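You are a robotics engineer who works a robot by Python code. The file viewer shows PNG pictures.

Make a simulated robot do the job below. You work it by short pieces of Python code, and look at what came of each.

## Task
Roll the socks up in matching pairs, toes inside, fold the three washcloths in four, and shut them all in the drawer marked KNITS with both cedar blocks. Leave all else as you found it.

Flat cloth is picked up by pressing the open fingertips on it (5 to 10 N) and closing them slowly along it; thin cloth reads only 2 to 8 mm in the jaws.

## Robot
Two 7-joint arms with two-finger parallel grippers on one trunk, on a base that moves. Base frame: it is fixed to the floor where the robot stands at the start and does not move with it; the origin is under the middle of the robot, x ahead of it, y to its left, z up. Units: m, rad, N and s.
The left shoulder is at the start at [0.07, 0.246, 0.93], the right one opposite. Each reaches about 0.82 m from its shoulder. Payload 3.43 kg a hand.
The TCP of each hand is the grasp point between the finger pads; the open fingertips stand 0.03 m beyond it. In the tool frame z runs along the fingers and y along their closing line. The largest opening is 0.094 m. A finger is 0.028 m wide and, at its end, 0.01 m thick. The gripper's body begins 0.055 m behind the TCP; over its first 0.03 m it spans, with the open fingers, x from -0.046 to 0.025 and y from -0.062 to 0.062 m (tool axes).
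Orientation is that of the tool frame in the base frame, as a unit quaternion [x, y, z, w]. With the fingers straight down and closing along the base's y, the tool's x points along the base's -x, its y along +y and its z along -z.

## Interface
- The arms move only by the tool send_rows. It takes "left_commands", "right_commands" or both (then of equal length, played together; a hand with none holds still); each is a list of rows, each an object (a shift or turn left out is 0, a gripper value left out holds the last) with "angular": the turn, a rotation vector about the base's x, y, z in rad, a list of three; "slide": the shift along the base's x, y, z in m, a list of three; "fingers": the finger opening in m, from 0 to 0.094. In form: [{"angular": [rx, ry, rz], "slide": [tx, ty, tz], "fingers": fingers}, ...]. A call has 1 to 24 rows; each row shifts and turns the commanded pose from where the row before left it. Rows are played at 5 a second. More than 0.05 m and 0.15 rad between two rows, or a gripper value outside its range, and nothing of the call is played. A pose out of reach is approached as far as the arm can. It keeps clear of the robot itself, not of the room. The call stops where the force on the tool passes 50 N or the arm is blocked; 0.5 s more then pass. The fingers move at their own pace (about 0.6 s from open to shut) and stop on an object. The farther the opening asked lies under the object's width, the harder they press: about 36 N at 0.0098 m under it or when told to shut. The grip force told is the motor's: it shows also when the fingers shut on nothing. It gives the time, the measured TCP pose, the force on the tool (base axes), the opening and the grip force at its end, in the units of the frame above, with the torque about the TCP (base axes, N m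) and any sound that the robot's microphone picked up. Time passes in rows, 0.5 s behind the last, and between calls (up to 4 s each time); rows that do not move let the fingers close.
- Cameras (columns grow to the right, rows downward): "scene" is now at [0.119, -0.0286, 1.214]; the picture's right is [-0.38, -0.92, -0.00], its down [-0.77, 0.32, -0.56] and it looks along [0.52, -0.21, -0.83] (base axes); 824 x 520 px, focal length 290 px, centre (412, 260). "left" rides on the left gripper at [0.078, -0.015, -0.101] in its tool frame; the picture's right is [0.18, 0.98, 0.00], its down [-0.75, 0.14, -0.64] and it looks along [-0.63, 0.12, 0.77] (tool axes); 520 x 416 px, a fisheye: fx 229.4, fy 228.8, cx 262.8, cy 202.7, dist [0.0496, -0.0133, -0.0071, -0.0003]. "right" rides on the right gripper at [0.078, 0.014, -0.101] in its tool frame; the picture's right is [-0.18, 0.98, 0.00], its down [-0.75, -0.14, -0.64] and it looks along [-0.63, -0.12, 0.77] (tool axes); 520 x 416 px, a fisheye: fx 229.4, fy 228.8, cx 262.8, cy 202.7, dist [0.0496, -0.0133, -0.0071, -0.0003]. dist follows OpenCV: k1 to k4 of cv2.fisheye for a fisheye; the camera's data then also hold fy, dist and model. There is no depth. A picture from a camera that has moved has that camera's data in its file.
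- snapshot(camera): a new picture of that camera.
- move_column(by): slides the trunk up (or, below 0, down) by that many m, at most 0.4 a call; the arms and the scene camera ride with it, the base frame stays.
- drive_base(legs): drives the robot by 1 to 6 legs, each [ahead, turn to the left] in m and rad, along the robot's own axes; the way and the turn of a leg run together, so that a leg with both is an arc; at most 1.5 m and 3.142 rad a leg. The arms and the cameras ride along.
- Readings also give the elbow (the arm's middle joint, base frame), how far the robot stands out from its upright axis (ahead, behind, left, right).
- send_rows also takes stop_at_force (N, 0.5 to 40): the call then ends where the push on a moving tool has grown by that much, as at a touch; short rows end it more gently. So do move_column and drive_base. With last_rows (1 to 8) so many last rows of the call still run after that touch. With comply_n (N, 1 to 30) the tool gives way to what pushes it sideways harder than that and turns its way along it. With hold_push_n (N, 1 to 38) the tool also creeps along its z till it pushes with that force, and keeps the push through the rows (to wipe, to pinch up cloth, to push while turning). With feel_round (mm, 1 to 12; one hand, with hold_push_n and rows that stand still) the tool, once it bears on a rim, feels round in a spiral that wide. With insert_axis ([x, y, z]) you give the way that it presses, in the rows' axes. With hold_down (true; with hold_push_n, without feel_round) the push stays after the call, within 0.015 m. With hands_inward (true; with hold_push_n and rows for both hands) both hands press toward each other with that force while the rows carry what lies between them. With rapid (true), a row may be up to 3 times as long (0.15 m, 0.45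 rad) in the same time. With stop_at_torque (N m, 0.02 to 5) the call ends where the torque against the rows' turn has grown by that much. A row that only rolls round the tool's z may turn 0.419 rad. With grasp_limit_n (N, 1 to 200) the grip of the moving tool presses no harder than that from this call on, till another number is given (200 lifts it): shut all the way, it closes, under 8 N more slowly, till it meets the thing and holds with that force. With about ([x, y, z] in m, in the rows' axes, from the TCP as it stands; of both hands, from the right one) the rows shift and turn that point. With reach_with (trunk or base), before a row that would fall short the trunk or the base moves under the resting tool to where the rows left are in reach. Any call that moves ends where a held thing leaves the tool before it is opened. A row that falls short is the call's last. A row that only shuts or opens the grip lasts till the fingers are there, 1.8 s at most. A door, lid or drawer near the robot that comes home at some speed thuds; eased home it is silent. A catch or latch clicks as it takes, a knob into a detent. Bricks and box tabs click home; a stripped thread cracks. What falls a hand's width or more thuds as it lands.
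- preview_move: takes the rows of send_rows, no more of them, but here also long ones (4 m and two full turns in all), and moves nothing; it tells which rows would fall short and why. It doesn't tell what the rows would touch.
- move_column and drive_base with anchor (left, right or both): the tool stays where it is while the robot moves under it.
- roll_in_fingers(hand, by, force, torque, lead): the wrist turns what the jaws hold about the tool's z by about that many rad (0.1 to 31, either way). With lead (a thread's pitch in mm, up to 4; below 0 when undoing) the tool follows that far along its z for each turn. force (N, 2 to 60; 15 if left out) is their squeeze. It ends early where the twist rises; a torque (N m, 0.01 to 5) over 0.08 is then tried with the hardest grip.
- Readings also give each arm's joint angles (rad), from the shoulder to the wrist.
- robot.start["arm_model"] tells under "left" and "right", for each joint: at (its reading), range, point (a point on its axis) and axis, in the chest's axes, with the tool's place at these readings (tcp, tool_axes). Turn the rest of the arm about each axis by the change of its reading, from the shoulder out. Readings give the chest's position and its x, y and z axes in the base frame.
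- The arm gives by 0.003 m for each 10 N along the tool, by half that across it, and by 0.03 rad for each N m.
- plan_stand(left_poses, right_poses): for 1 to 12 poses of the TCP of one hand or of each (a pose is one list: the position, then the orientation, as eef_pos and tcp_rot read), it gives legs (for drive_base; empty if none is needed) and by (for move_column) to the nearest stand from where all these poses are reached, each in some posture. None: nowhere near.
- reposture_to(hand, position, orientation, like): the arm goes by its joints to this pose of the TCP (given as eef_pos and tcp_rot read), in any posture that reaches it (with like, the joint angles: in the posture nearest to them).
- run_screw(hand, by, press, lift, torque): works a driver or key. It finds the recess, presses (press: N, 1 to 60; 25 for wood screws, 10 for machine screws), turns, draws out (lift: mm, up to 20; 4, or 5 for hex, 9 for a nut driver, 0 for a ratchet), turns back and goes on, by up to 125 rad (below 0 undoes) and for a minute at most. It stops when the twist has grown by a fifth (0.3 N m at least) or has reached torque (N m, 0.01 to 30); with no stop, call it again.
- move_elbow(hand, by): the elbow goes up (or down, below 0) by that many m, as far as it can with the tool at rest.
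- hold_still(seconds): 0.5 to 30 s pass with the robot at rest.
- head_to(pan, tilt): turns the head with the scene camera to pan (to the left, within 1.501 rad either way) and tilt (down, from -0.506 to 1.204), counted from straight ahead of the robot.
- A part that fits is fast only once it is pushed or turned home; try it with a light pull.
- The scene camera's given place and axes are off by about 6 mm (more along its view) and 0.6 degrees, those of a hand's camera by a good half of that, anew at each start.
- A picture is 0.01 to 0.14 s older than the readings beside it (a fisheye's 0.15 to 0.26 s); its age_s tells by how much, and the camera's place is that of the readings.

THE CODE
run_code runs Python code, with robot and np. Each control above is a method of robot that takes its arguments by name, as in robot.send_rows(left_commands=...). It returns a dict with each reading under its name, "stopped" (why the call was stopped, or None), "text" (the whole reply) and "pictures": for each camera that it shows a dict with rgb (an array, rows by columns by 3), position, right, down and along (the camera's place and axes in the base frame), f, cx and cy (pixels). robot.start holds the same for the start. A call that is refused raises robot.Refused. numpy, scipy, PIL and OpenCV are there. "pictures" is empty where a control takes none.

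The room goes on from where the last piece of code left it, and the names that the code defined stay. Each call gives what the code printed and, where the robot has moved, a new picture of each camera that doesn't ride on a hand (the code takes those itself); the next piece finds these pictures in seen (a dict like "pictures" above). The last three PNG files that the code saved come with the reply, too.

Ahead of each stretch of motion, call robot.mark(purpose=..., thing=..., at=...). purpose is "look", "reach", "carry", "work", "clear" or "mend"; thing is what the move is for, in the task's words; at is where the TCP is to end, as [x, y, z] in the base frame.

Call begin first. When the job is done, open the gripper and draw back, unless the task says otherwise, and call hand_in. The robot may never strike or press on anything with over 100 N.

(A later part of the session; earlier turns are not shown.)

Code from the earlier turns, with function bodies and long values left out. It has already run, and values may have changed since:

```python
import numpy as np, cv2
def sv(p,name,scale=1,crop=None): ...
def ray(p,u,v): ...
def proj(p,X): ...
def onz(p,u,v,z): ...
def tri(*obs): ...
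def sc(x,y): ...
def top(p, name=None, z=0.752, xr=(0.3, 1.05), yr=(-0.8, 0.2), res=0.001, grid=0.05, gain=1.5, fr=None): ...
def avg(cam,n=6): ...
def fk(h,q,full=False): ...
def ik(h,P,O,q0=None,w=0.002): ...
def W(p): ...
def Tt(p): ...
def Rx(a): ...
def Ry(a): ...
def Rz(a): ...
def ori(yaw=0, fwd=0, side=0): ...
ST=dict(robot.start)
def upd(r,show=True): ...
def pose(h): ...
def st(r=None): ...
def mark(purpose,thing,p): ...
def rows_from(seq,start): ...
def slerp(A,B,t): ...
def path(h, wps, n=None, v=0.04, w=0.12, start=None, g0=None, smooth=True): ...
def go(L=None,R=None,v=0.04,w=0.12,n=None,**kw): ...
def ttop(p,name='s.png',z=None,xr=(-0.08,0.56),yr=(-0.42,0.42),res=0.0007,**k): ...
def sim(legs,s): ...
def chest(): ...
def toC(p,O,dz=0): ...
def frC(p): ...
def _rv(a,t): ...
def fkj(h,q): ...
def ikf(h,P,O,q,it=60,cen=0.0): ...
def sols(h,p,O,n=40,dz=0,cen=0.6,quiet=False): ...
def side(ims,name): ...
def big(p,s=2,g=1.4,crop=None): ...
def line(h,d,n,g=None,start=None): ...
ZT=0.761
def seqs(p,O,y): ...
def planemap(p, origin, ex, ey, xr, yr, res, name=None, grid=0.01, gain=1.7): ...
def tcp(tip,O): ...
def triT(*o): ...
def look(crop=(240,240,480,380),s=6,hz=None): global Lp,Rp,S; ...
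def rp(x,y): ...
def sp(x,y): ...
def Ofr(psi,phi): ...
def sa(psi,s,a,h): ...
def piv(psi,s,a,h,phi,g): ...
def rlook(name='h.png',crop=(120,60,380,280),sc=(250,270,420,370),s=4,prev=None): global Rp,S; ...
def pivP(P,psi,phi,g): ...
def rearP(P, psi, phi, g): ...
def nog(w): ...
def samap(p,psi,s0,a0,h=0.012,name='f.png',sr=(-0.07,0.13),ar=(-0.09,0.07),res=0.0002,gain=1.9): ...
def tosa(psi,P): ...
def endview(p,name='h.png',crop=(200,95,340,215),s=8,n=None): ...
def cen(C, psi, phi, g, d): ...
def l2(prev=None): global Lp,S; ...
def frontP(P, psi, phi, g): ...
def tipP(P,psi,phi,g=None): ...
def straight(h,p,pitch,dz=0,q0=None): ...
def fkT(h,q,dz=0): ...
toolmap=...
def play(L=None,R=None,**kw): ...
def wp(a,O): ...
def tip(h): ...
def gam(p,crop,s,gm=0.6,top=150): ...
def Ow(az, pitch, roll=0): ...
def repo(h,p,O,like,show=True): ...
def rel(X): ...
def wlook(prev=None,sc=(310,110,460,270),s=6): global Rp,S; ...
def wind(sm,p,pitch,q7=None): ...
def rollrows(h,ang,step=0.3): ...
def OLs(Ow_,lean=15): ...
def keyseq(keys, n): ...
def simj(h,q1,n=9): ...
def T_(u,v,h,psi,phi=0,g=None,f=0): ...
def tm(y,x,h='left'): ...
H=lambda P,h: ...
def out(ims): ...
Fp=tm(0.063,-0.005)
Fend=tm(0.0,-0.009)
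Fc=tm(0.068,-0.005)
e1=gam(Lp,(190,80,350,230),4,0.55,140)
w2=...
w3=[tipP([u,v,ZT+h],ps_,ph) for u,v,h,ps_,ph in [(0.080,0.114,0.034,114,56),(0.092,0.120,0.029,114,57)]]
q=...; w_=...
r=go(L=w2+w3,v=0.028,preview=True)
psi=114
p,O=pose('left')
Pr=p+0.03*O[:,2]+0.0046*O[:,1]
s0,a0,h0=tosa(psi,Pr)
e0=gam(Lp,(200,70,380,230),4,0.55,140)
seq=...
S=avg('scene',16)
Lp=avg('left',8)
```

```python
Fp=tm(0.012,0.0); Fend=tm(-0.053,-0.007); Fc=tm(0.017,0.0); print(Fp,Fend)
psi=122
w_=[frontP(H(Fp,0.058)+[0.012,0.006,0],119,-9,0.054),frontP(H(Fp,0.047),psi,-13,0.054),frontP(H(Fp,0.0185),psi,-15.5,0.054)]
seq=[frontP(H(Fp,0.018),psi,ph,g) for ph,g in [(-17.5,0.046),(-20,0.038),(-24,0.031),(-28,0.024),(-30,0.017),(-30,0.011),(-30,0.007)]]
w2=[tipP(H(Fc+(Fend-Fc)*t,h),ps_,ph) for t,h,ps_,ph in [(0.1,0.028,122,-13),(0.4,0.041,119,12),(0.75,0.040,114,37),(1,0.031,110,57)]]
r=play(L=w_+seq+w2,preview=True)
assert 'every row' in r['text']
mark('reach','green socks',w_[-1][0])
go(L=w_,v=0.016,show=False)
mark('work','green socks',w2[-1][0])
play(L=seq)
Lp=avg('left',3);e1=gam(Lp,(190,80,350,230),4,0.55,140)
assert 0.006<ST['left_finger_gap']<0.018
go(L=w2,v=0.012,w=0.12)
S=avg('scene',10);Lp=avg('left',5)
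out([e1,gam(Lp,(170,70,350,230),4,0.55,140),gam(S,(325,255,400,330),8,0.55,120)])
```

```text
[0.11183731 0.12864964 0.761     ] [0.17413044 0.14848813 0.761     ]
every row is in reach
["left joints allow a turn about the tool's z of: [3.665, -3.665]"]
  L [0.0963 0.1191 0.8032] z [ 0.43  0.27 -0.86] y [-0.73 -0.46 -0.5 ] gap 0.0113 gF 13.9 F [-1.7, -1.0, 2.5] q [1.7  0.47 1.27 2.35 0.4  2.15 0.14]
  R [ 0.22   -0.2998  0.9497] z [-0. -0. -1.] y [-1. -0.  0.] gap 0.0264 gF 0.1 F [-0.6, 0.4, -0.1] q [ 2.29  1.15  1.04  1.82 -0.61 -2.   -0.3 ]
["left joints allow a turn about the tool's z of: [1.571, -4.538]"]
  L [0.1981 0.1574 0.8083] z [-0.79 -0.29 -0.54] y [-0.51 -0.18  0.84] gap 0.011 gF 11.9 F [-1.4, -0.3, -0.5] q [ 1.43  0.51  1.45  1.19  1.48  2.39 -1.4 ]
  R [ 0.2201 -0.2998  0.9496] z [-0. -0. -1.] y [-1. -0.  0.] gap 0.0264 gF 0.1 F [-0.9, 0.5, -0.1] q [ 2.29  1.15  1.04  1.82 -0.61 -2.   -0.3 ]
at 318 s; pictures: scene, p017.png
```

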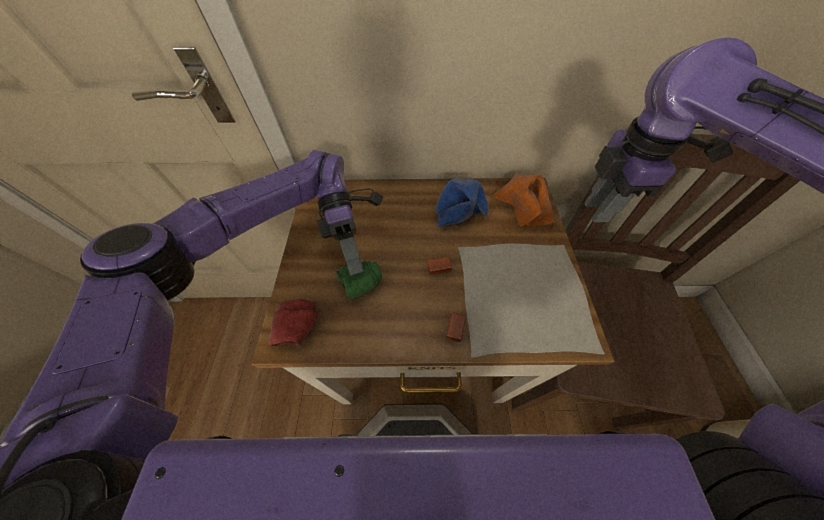

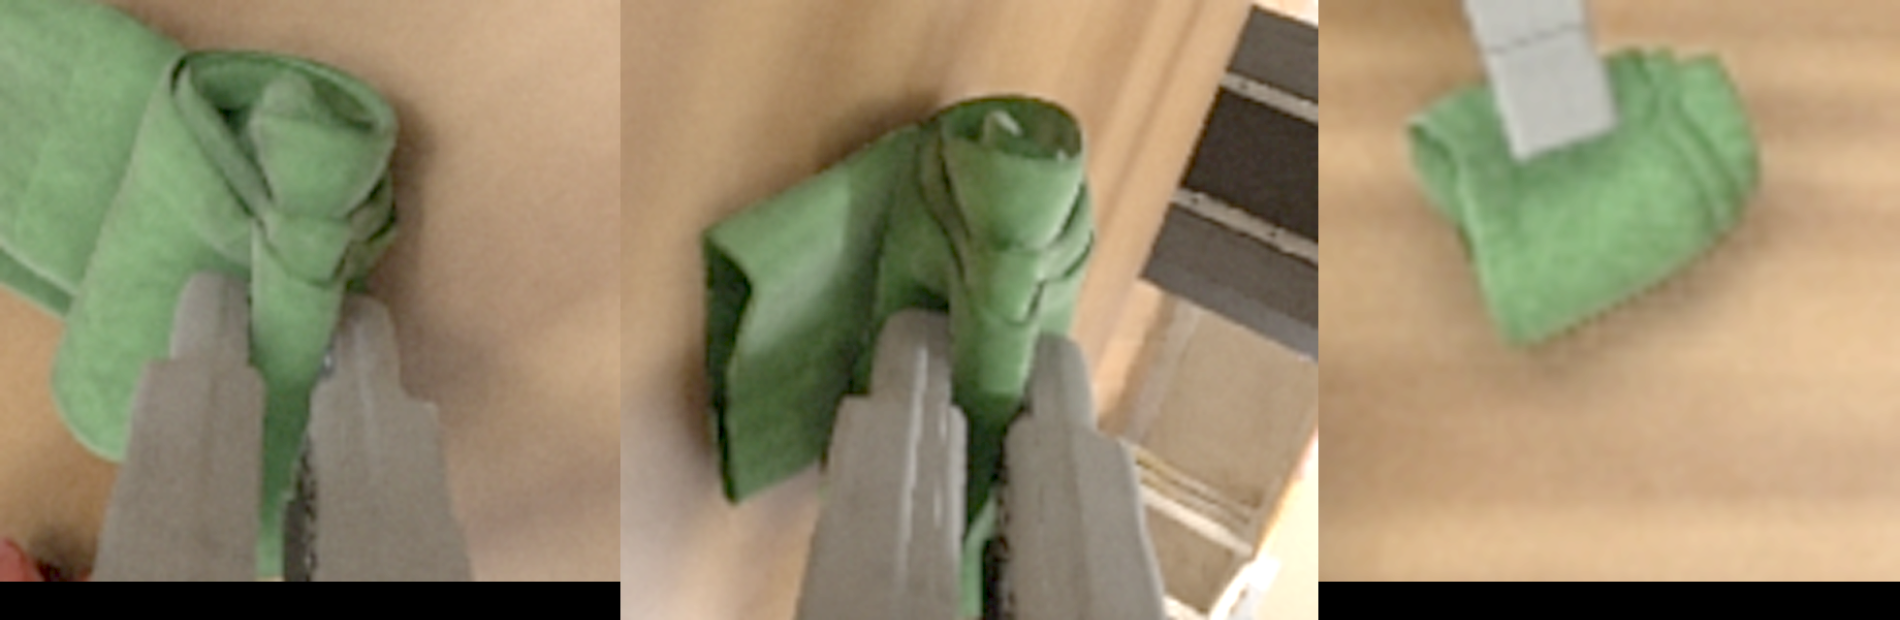

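```python
psi=110
w2=[tipP([0.12,0.132,ZT+0.032],psi,57),tipP([0.075,0.122,ZT+0.031],psi,57),tipP([0.079,0.123,ZT+0.029],psi,57)]
mark('carry','green socks',w2[-1][0])
go(L=w2,v=0.022,show=False)
p,O=pose('left');Pr=p+0.03*O[:,2]+0.0055*O[:,1];s0,a0,h0=tosa(psi,Pr)
seq=[rearP(sa(psi,s0+ds,a0,h),psi,ph,g) for ds,h,ph,g in [(0.001,0.031,52,0.017),(0.002,0.032,45,0.023),(0.003,0.032,38,0.029),(0.005,0.031,31,0.036),(0.008,0.030,24,0.044),(0.012,0.028,17,0.053),(0.015,0.026,11,0.058),(0.015,0.032,7,0.058),(0.014,0.044,3,0.058),(0.012,0.062,0,0.058),(0.012,0.08,0,0.058)]]
mark('clear','green socks',seq[-1][0])
play(L=seq)
S=avg('scene',16);Lp=avg('left',8)
out([gam(Lp,(200,50,380,210),5,0.55,140),gam(S,(335,280,410,355),10,0.55,120)])
out([toolmap(Lp,'left',0.775,(-0.10,0.10),(-0.07,0.07),0.0002)])
```

```text
["left joints allow a turn about the tool's z of: [2.618, -4.014]"]
  L [0.1145 0.1356 0.8707] z [ 0.  0. -1.] y [-0.94 -0.34  0.  ] gap 0.0577 gF 0.1 F [-0.8, 0.2, 0.1] q [ 1.61  0.78  1.64  2.21  0.99  1.99 -0.44]
  R [ 0.2201 -0.2997  0.9496] z [-0. -0. -1.] y [-1. -0.  0.] gap 0.0264 gF 0.0 F [-0.8, 0.3, -0.3] q [ 2.28  1.15  1.04  1.82 -0.61 -2.   -0.3 ]
at 323 s; pictures: scene, p018.png, p019.png
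```

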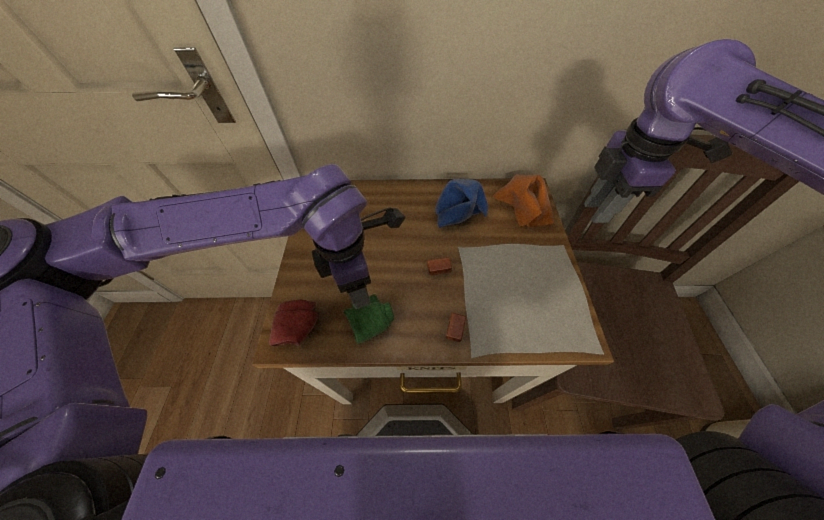

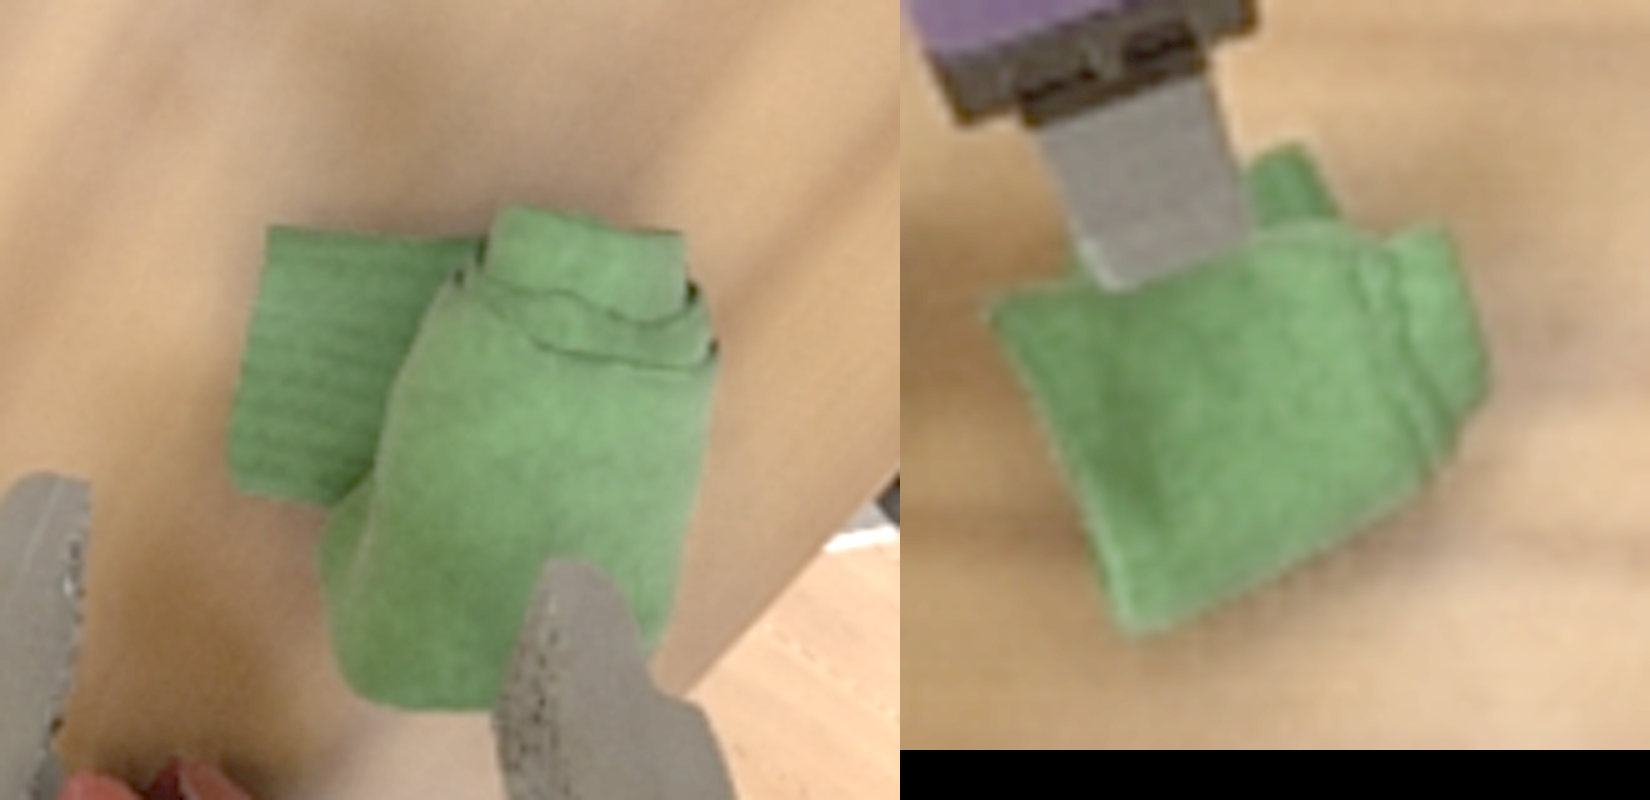

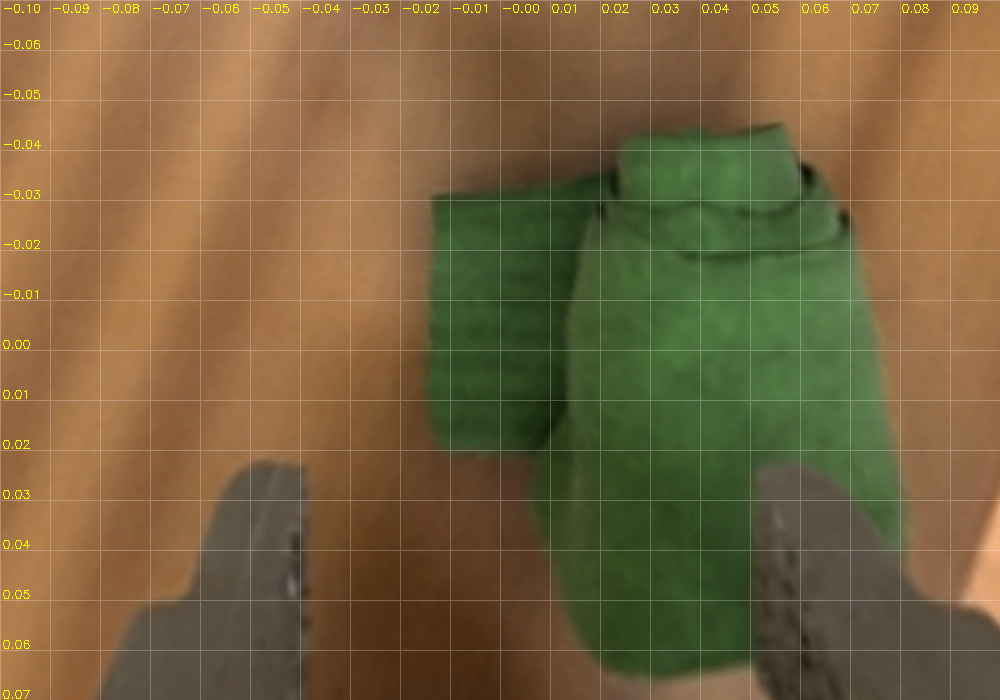

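```python
def TT(u,v,h,psi,phi=0,g=None,f=0): return T_(u,v,h,psi,phi,g,f)
for dz in (0.06,0.1,0.14):
    print('dz',dz)
    for h,v,q0 in (('left',-0.097,[1.6,-0.1,1.4,1.2,1.1,1.7,-0.8]),('right',-0.302,[1.8,1.1,1.2,1.8,-1.0,-1.7,-0.4])):
        q=np.array(q0)
        for u,hh,ph in ((0.235,0,0),(0.135,0.07,-10),(0.053,0.012,-20),(0.053,0.012,0),(0.04,0.06,-10)):
            w_=TT(u,v,hh,90,ph); q,e,ps=ikf(h,*toC(w_[0],w_[1],dz),q,80,0.5); print(' ',h,u,ph,q.round(2),round(e,4),'wrist',(frC(ps[5])+[0,0,dz]).round(2))
S=avg('scene',6); Rp=avg('right',4)
out([ttop(S,None,xr=(-0.03,0.30),yr=(-0.36,0.02),res=0.0004,grid=0.02),ttop(Rp,None,xr=(-0.03,0.30),yr=(-0.36,0.02),res=0.0004,grid=0.02)])
```

```text
dz 0.06
  left 0.235 0 [ 1.4  -0.18  1.45  1.01  0.97  1.68 -0.88] 0.0 wrist [ 0.23 -0.1   0.98]
  left 0.135 -10 [ 1.6  -0.05  1.43  1.62  0.88  1.74 -0.41] 0.0 wrist [ 0.1  -0.1   1.05]
  left 0.053 -20 [ 1.4  -0.13  1.35  1.84  0.41  1.93 -0.16] 0.0 wrist [-0.02 -0.1   0.98]
  left 0.053 0 [ 1.37 -0.06  1.44  1.7   0.8   1.79 -0.34] 0.0 wrist [ 0.05 -0.1   0.99]
  left 0.04 -10 [ 1.55 -0.1   1.44  1.85  0.78  1.83 -0.18] 0.0 wrist [ 0.   -0.1   1.04]
  right 0.235 0 [ 1.69  1.13  1.13  1.76 -1.17 -1.46 -0.53] 0.0 wrist [ 0.24 -0.3   0.98]
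  right 0.135 -10 [ 1.85  1.62  1.15  2.34 -1.31 -1.61 -0.34] 0.0 wrist [ 0.1  -0.3   1.05]
  right 0.053 -20 [ 1.54  2.03  1.07  2.51 -1.94 -1.24 -0.46] 0.0701 wrist [-0.01 -0.34  0.96]
  right 0.053 0 [ 1.57  1.72  1.2   2.44 -1.38 -1.6  -0.34] 0.0 wrist [ 0.05 -0.3   0.99]
  right 0.04 -10 [ 1.59  1.99  1.32  2.51 -1.43 -1.59 -0.41] 0.0653 wrist [ 0.02 -0.34  1.03]
dz 0.1
  left 0.235 0 [ 1.3  -0.2   1.46  0.93  0.9   1.64 -0.89] 0.0 wrist [ 0.23 -0.1   0.98]
  left 0.135 -10 [ 1.48 -0.05  1.42  1.6   0.76  1.74 -0.41] 0.0 wrist [ 0.1  -0.1   1.05]
  left 0.053 -20 [ 1.24 -0.11  1.33  1.79  0.25  1.94 -0.22] 0.0 wrist [-0.02 -0.1   0.98]
  left 0.053 0 [ 1.23 -0.05  1.44  1.66  0.66  1.8  -0.39] 0.0 wrist [ 0.05 -0.1   0.99]
  left 0.04 -10 [ 1.4  -0.09  1.41  1.82  0.61  1.87 -0.22] 0.0 wrist [ 0.   -0.1   1.04]
  right 0.235 0 [ 1.6   1.09  1.12  1.71 -1.24 -1.35 -0.56] 0.0 wrist [ 0.24 -0.3   0.98]
  right 0.135 -10 [ 1.76  1.59  1.1   2.31 -1.46 -1.48 -0.37] 0.0 wrist [ 0.1  -0.3   1.05]
  right 0.053 -20 [ 1.59  1.94  0.88  2.51 -2.13 -1.15 -0.4 ] 0.0253 wrist [-0.02 -0.32  0.97]
  right 0.053 0 [ 1.63  1.66  1.01  2.38 -1.53 -1.47 -0.37] 0.0 wrist [ 0.05 -0.3   0.99]
  right 0.04 -10 [ 1.6   1.94  1.13  2.51 -1.63 -1.48 -0.41] 0.0439 wrist [ 0.01 -0.33  1.03]
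dz 0.14
  left 0.235 0 [ 1.21 -0.24  1.47  0.83  0.84  1.59 -0.92] 0.0 wrist [ 0.23 -0.1   0.98]
  left 0.135 -10 [ 1.35 -0.06  1.41  1.56  0.64  1.73 -0.43] 0.0 wrist [ 0.1  -0.1   1.05]
  left 0.053 -20 [ 1.09 -0.1   1.32  1.72  0.11  1.93 -0.27] 0.0 wrist [-0.02 -0.1   0.98]
  left 0.053 0 [ 1.09 -0.05  1.44  1.59  0.53  1.8  -0.44] 0.0 wrist [ 0.05 -0.1   0.99]
  left 0.04 -10 [ 1.24 -0.08  1.39  1.77  0.45  1.89 -0.27] 0.0 wrist [ 0.   -0.1   1.04]
  right 0.235 0 [ 1.51  1.04  1.11  1.64 -1.3  -1.25 -0.6 ] 0.0 wrist [ 0.24 -0.3   0.98]
  right 0.135 -10 [ 1.68  1.54  1.06  2.26 -1.59 -1.34 -0.38] 0.0 wrist [ 0.1  -0.3   1.05]
  right 0.053 -20 [ 1.61  1.83  0.73  2.47 -2.3  -1.04 -0.31] 0.0 wrist [-0.02 -0.3   0.98]
  right 0.053 0 [ 1.65  1.58  0.86  2.3  -1.66 -1.32 -0.37] 0.0 wrist [ 0.05 -0.3   0.99]
  right 0.04 -10 [ 1.65  1.88  0.94  2.51 -1.8  -1.36 -0.41] 0.0108 wrist [ 0.   -0.31  1.03]
at 323 s; pictures: p020.png
```

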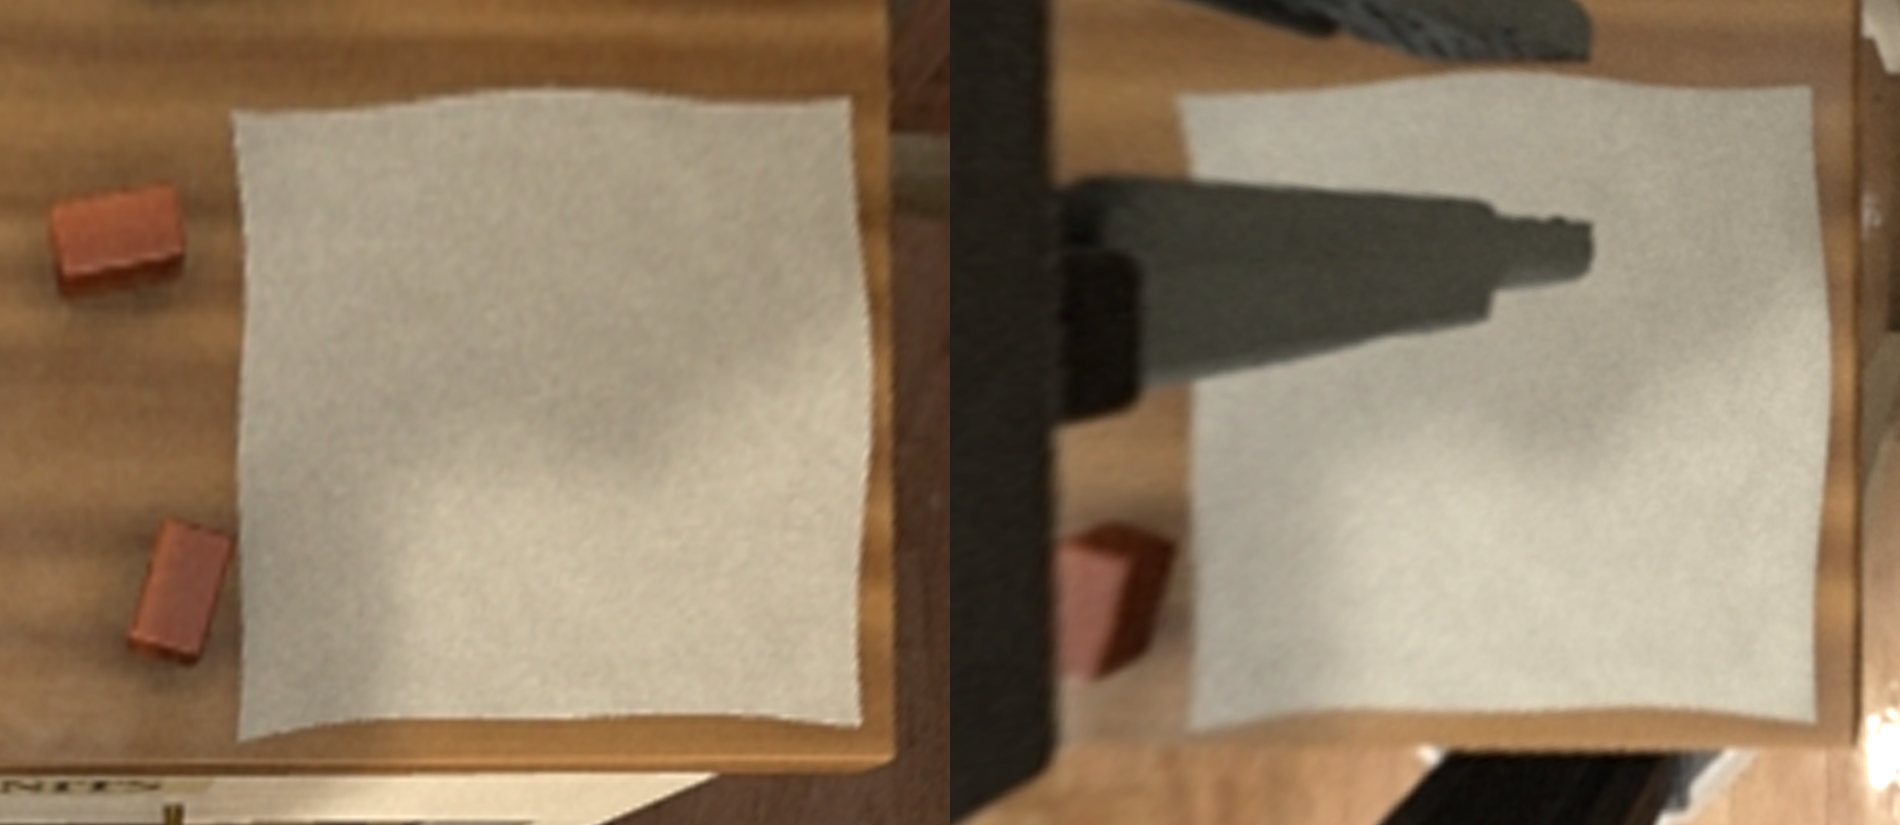

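```python
cl=np.array([0.262-0.027,-0.094]); cr=np.array([0.265-0.027,-0.305])
mark('reach','white washcloth',[cl[0],cl[1],ZT+0.06])
upd(robot.move_column(by=0.10),False)
wl=[TT(0.21,-0.04,0.10,95,g=0.04),TT(*cl,0.03,90,g=0.036)]; wr=[TT(0.232,-0.303,0.11,90,g=0.036),TT(*cr,0.03,90,g=0.036)]
r=go(L=wl,R=wr,preview=True)
if 'every row' in r['text']:
    go(L=wl,R=wr)
    Lp=avg('left',4);Rp=avg('right',4)
    def tmap(P,h,z=0.763,xr=(-0.07,0.07),yr=(-0.06,0.05),res=0.0002,gain=1.3):
        p,O=pose(h);t=p+0.03*O[:,2];ey=O[:,1]*[1,1,0];ey/=np.linalg.norm(ey);ex=np.cross(ey,[0,0,1])
        return planemap(P,[t[0],t[1],z],ey,ex,xr,yr,res,gain=gain)
    out([tmap(Lp,'left'),tmap(Rp,'right')])
```

```text
every row is in reach
["left joints allow a turn about the tool's z of: [2.094, -4.363]", "right joints allow a turn about the tool's z of: [5.061, -2.443]"]
  L [ 0.2345 -0.0941  0.8219] z [-0.    0.01 -1.  ] y [-1.  0.  0.] gap 0.0368 gF 0.0 F [-1.2, -0.4, 0.6] q [ 1.37 -0.17  1.46  1.    0.92  1.7  -0.89]
  R [ 0.2379 -0.3046  0.8214] z [-0.  0. -1.] y [-1. -0.  0.] gap 0.0351 gF 0.0 F [0.2, 1.0, 0.2] q [ 1.82  1.07  0.94  1.73 -1.14 -1.34 -0.58]
at 327 s; pictures: scene, p021.png
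```

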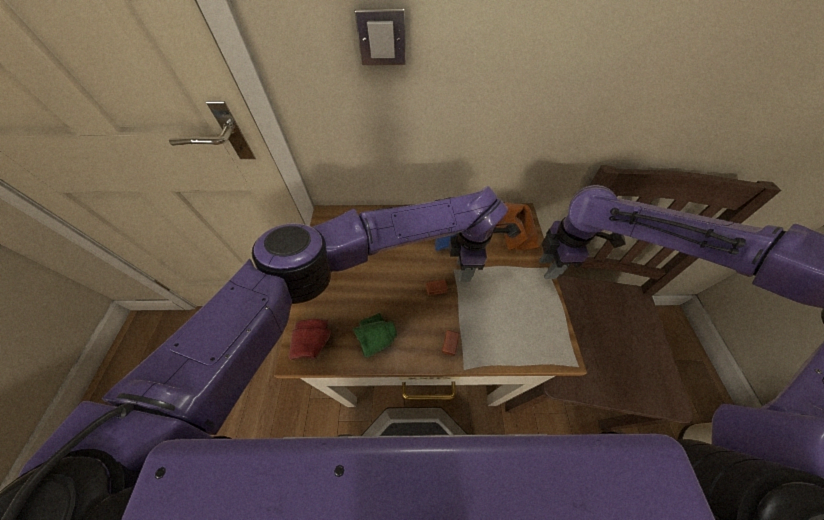

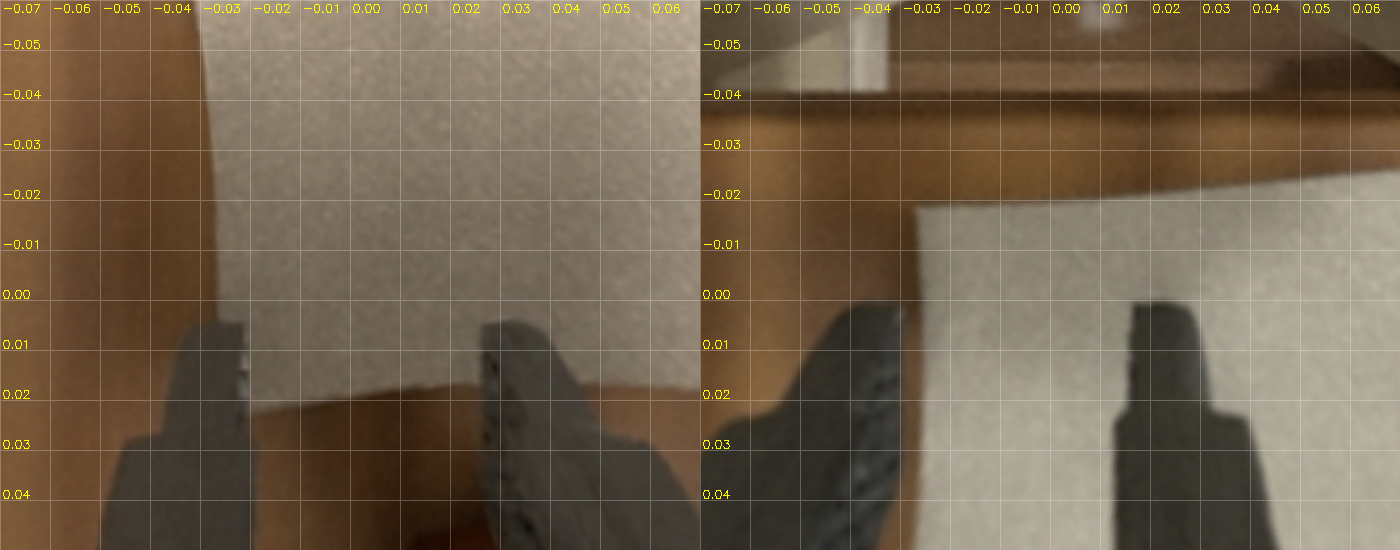

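```python
cr=cr+[-0.002,0]
def pinch(L=None,R=None,g0=0.036,shift=0.016,n=7,push=7):
    # L,R: +1/-1 = which finger stays put (tool y sign)
    kw={}
    still=dict(L=line('left',[0,0,0],3) if L else None,R=line('right',[0,0,0],3) if R else None)
    play(**still,hold_push_n=push,show=False)
    gs=list(np.linspace(g0,0.0085,n)[1:])+[0.0,0.0]; ts=list(np.linspace(0,0.86,n)[1:])+[1,1]
    def sq(h,sg):
        p,O=pose(h); return [(p+O[:,1]*sg*shift*t,O,g) for t,g in zip(ts,gs)]
    return play(L=sq('left',L) if L else None,R=sq('right',R) if R else None,hold_push_n=push)
go(L=[TT(*cl,0.0025,90)],R=[TT(*cr,0.0025,90)],v=0.012,show=False)
mark('work','white washcloth',[cr[0]-0.016,cr[1],ZT+0.03])
pinch(L=1,R=1)
Lp=avg('left',3);Rp=avg('right',3); out([gam(Lp,(170,70,350,230),5,0.8,220),gam(Rp,(170,70,350,230),5,0.8,220)])
```

```text
["left joints allow a turn about the tool's z of: [2.269, -4.189]", "right joints allow a turn about the tool's z of: [5.236, -2.443]"]
  L [ 0.2195 -0.0935  0.7916] z [ 0.   -0.01 -1.  ] y [-1. -0. -0.] gap 0.0026 gF 13.1 F [1.5, -0.3, 7.3] q [ 1.31 -0.15  1.44  1.05  0.9   1.63 -0.82]
  R [ 0.2206 -0.3043  0.7914] z [ 0.01 -0.   -1.  ] y [-1.   -0.   -0.01] gap 0.0026 gF 22.8 F [1.7, 1.3, 6.9] q [ 1.74  1.1   0.94  1.77 -1.24 -1.27 -0.57]
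at 332 s; pictures: scene, p022.png
```

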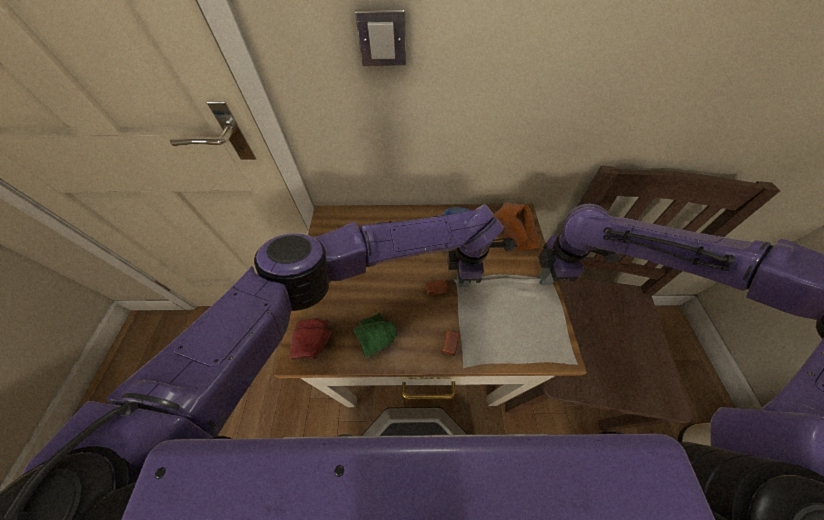

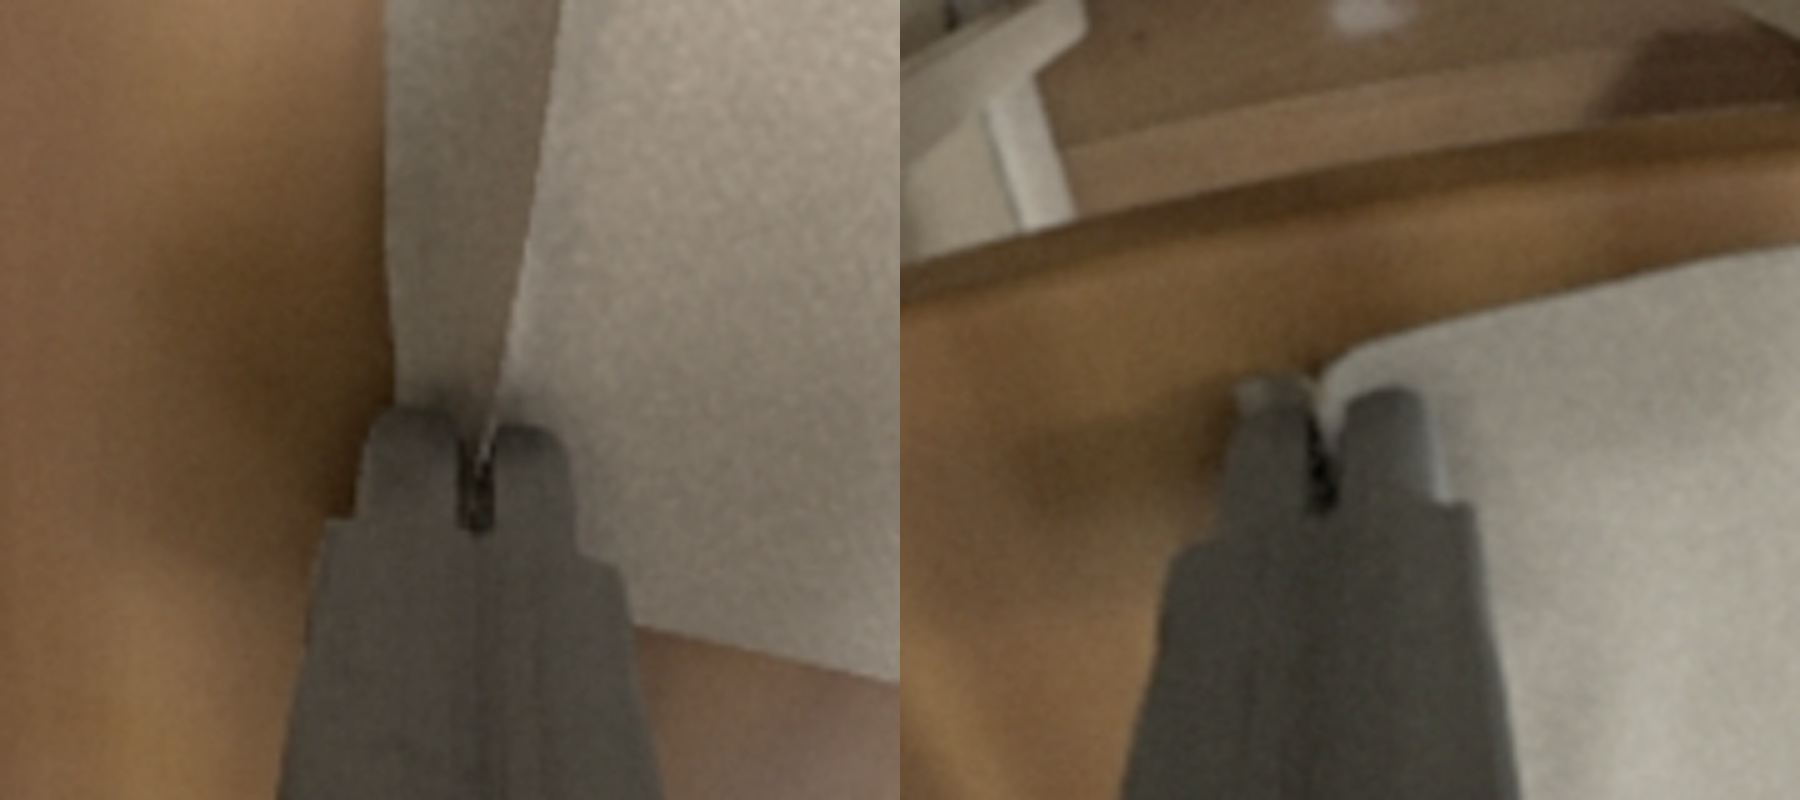

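```python
vl,vr=tip('left')[1],tip('right')[1]
def both(pts,psi=90): return dict(L=[TT(u,vl,h,psi,ph) for u,h,ph in pts],R=[TT(u,vr,h,psi,ph) for u,h,ph in pts])
pts=[(0.24,0.025,0),(0.265,0.055,0),(0.25,0.078,-3),(0.20,0.08,-8),(0.16,0.062,-12)]
r=go(**both(pts),v=0.022,preview=True)
if 'every row' in r['text']:
    mark('work','white washcloth',[0.12,vr,ZT+0.04])
    go(**both(pts),v=0.022)
    S=avg('scene',4);Lp=avg('left',3);Rp=avg('right',3); out([gam(Lp,(60,0,460,280),2.3,0.8,220),gam(Rp,(60,0,460,280),2.3,0.8,220)])
    out([ttop(S,None,xr=(-0.03,0.30),yr=(-0.36,0.02),res=0.0004,grid=0.02),ttop(Rp,None,xr=(-0.03,0.30),yr=(-0.36,0.02),res=0.0004,grid=0.02)])
```

```text
every row is in reach
["left joints allow a turn about the tool's z of: [2.793, -4.363]", "right joints allow a turn about the tool's z of: [3.316, -2.618]"]
  L [ 0.1532 -0.0942  0.8494] z [ 0.2   0.01 -0.98] y [-0.98  0.01 -0.2 ] gap 0.0026 gF 13.2 F [-0.8, -0.2, 0.5] q [ 1.47 -0.05  1.4   1.54  0.75  1.71 -0.45]
  R [ 0.1528 -0.3052  0.8482] z [ 0.21  0.   -0.98] y [-0.98  0.   -0.21] gap 0.0026 gF 22.5 F [0.2, 1.2, -0.1] q [ 1.95  1.52  0.88  2.24 -1.51 -1.37 -0.39]
at 335 s; pictures: scene, p023.png, p024.png
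```

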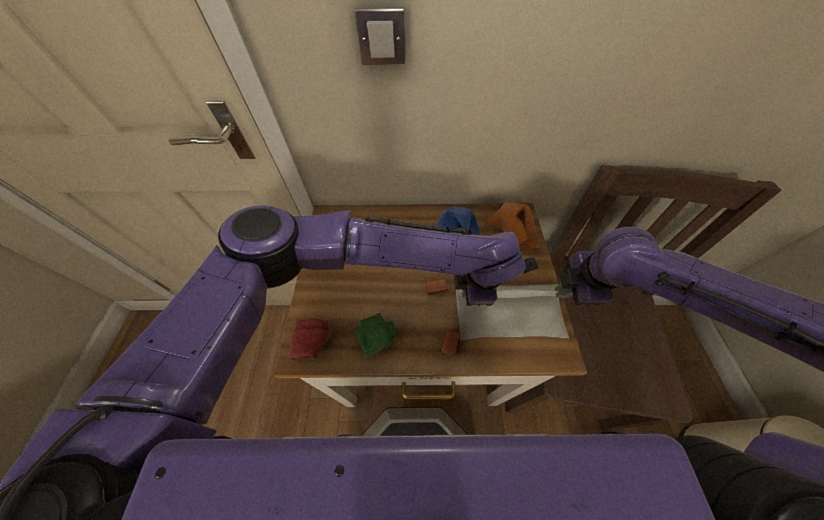

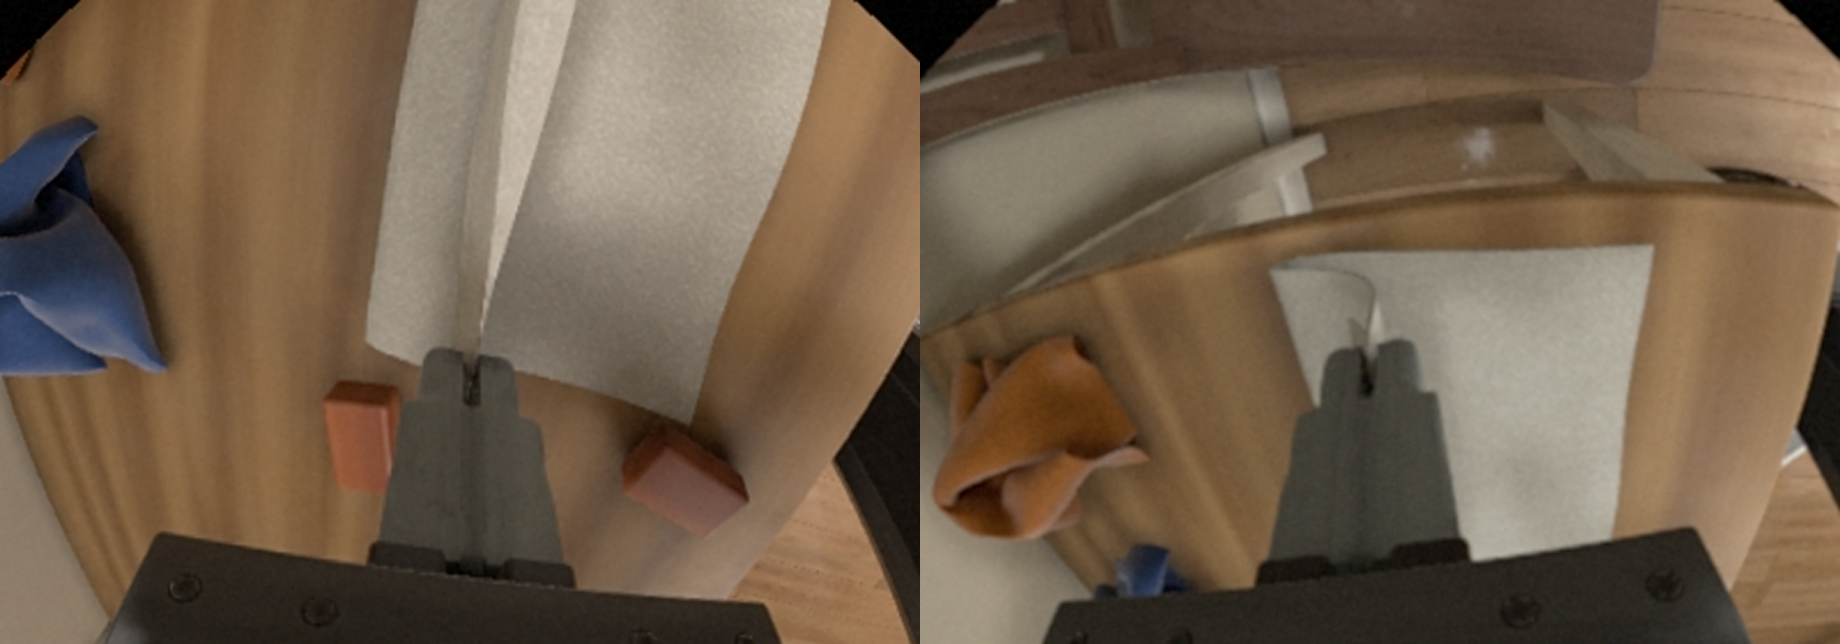

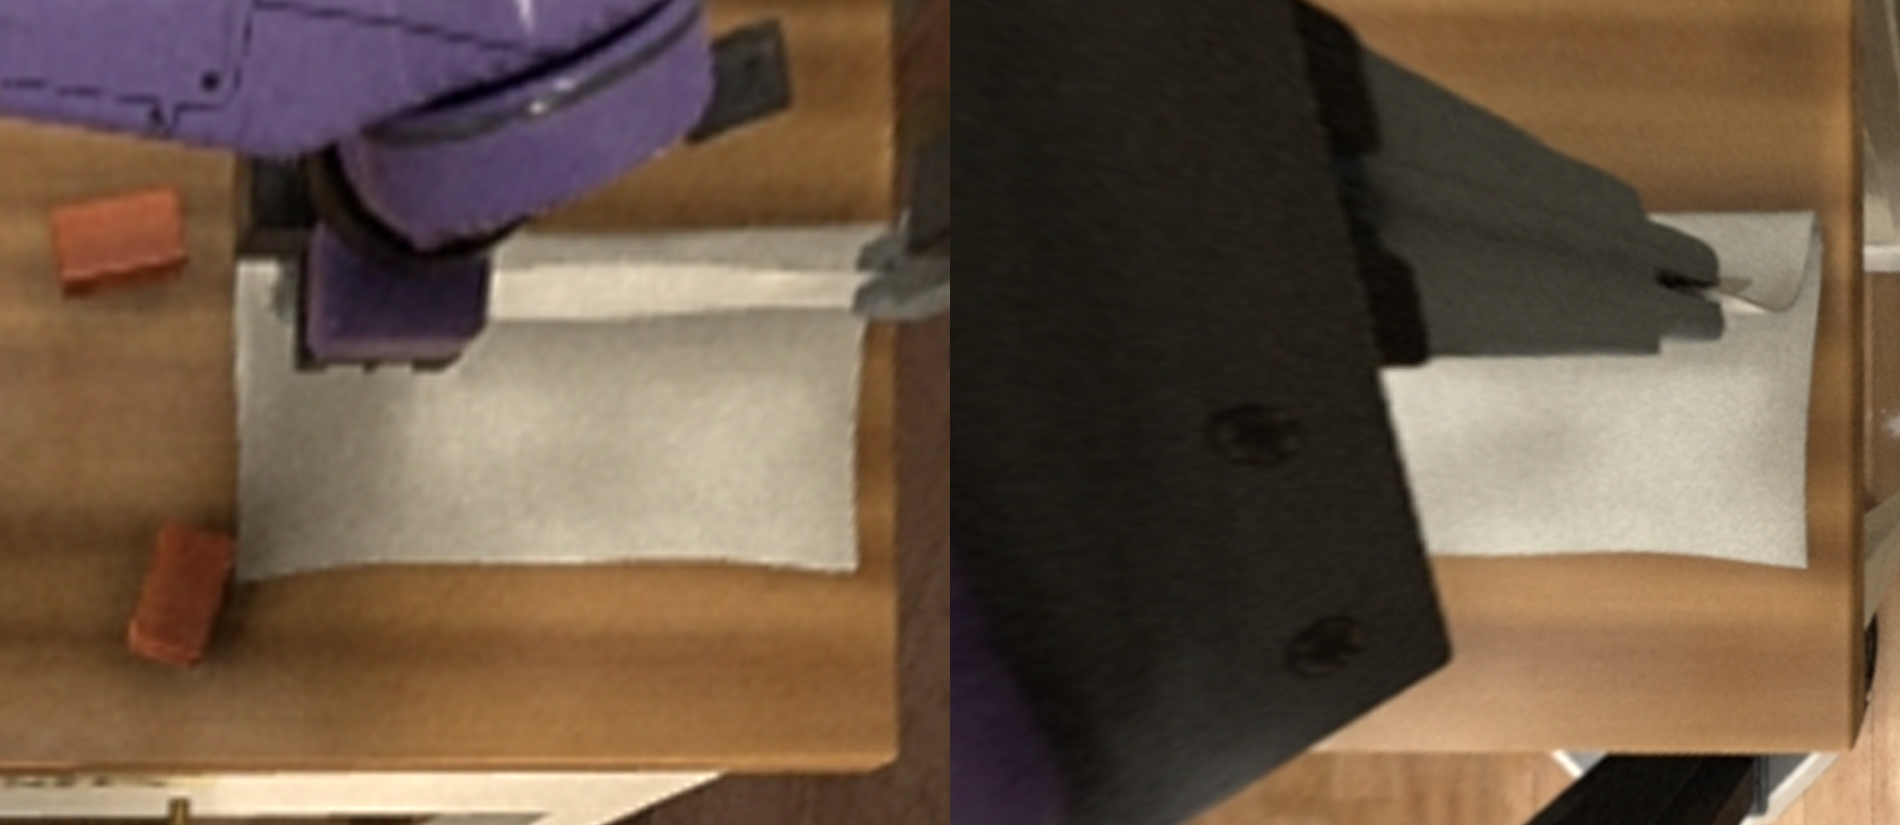

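```python
pts=[(0.135,0.04,-15),(0.122,0.018,-18),(0.121,0.012,-18)]
rel_=[(0.121,0.013,-17,0.012),(0.118,0.016,-14,0.026),(0.113,0.022,-10,0.042),(0.11,0.034,-5,0.052),(0.112,0.052,0,0.052),(0.118,0.07,0,0.052)]
a=both(pts); aL=path('left',a['L'],v=0.016,n=6); aR=path('right',a['R'],v=0.016,n=len(aL))
bL=[TT(u,vl,h,90,ph,g) for u,h,ph,g in rel_]; bR=[TT(u,vr,h,90,ph,g) for u,h,ph,g in rel_]
r=play(L=aL+bL,R=aR+bR,preview=True)
if 'every row' in r['text']:
    play(L=aL,R=aR,show=False)
    Rp=avg('right',2); e0=gam(Rp,(130,50,400,230),3.3,0.8,220)
    mark('clear','white washcloth',bR[-1][0])
    play(L=bL,R=bR)
    S=avg('scene',4);Lp=avg('left',3);Rp=avg('right',3); out([e0,gam(Rp,(130,50,400,230),3.3,0.8,220)])
    out([ttop(Lp,None,xr=(-0.03,0.30),yr=(-0.36,0.02),res=0.0004,grid=0.02),ttop(Rp,None,xr=(-0.03,0.30),yr=(-0.36,0.02),res=0.0004,grid=0.02)])
```

```text
every row is in reach
["left joints allow a turn about the tool's z of: [2.618, -4.538]", "right joints allow a turn about the tool's z of: [3.316, -2.618]"]
  L [ 0.1176 -0.0942  0.861 ] z [-0.  0. -1.] y [-1. -0.  0.] gap 0.0516 gF 0.0 F [-0.7, -0.5, 0.6] q [ 1.43 -0.04  1.48  1.55  0.88  1.78 -0.52]
  R [ 0.1174 -0.3048  0.8614] z [-0.    0.01 -1.  ] y [-1. -0.  0.] gap 0.0522 gF 0.0 F [-0.3, 0.4, -0.4] q [ 1.99  1.52  0.9   2.24 -1.23 -1.61 -0.36]
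at 338 s; pictures: scene, p025.png, p026.png
```

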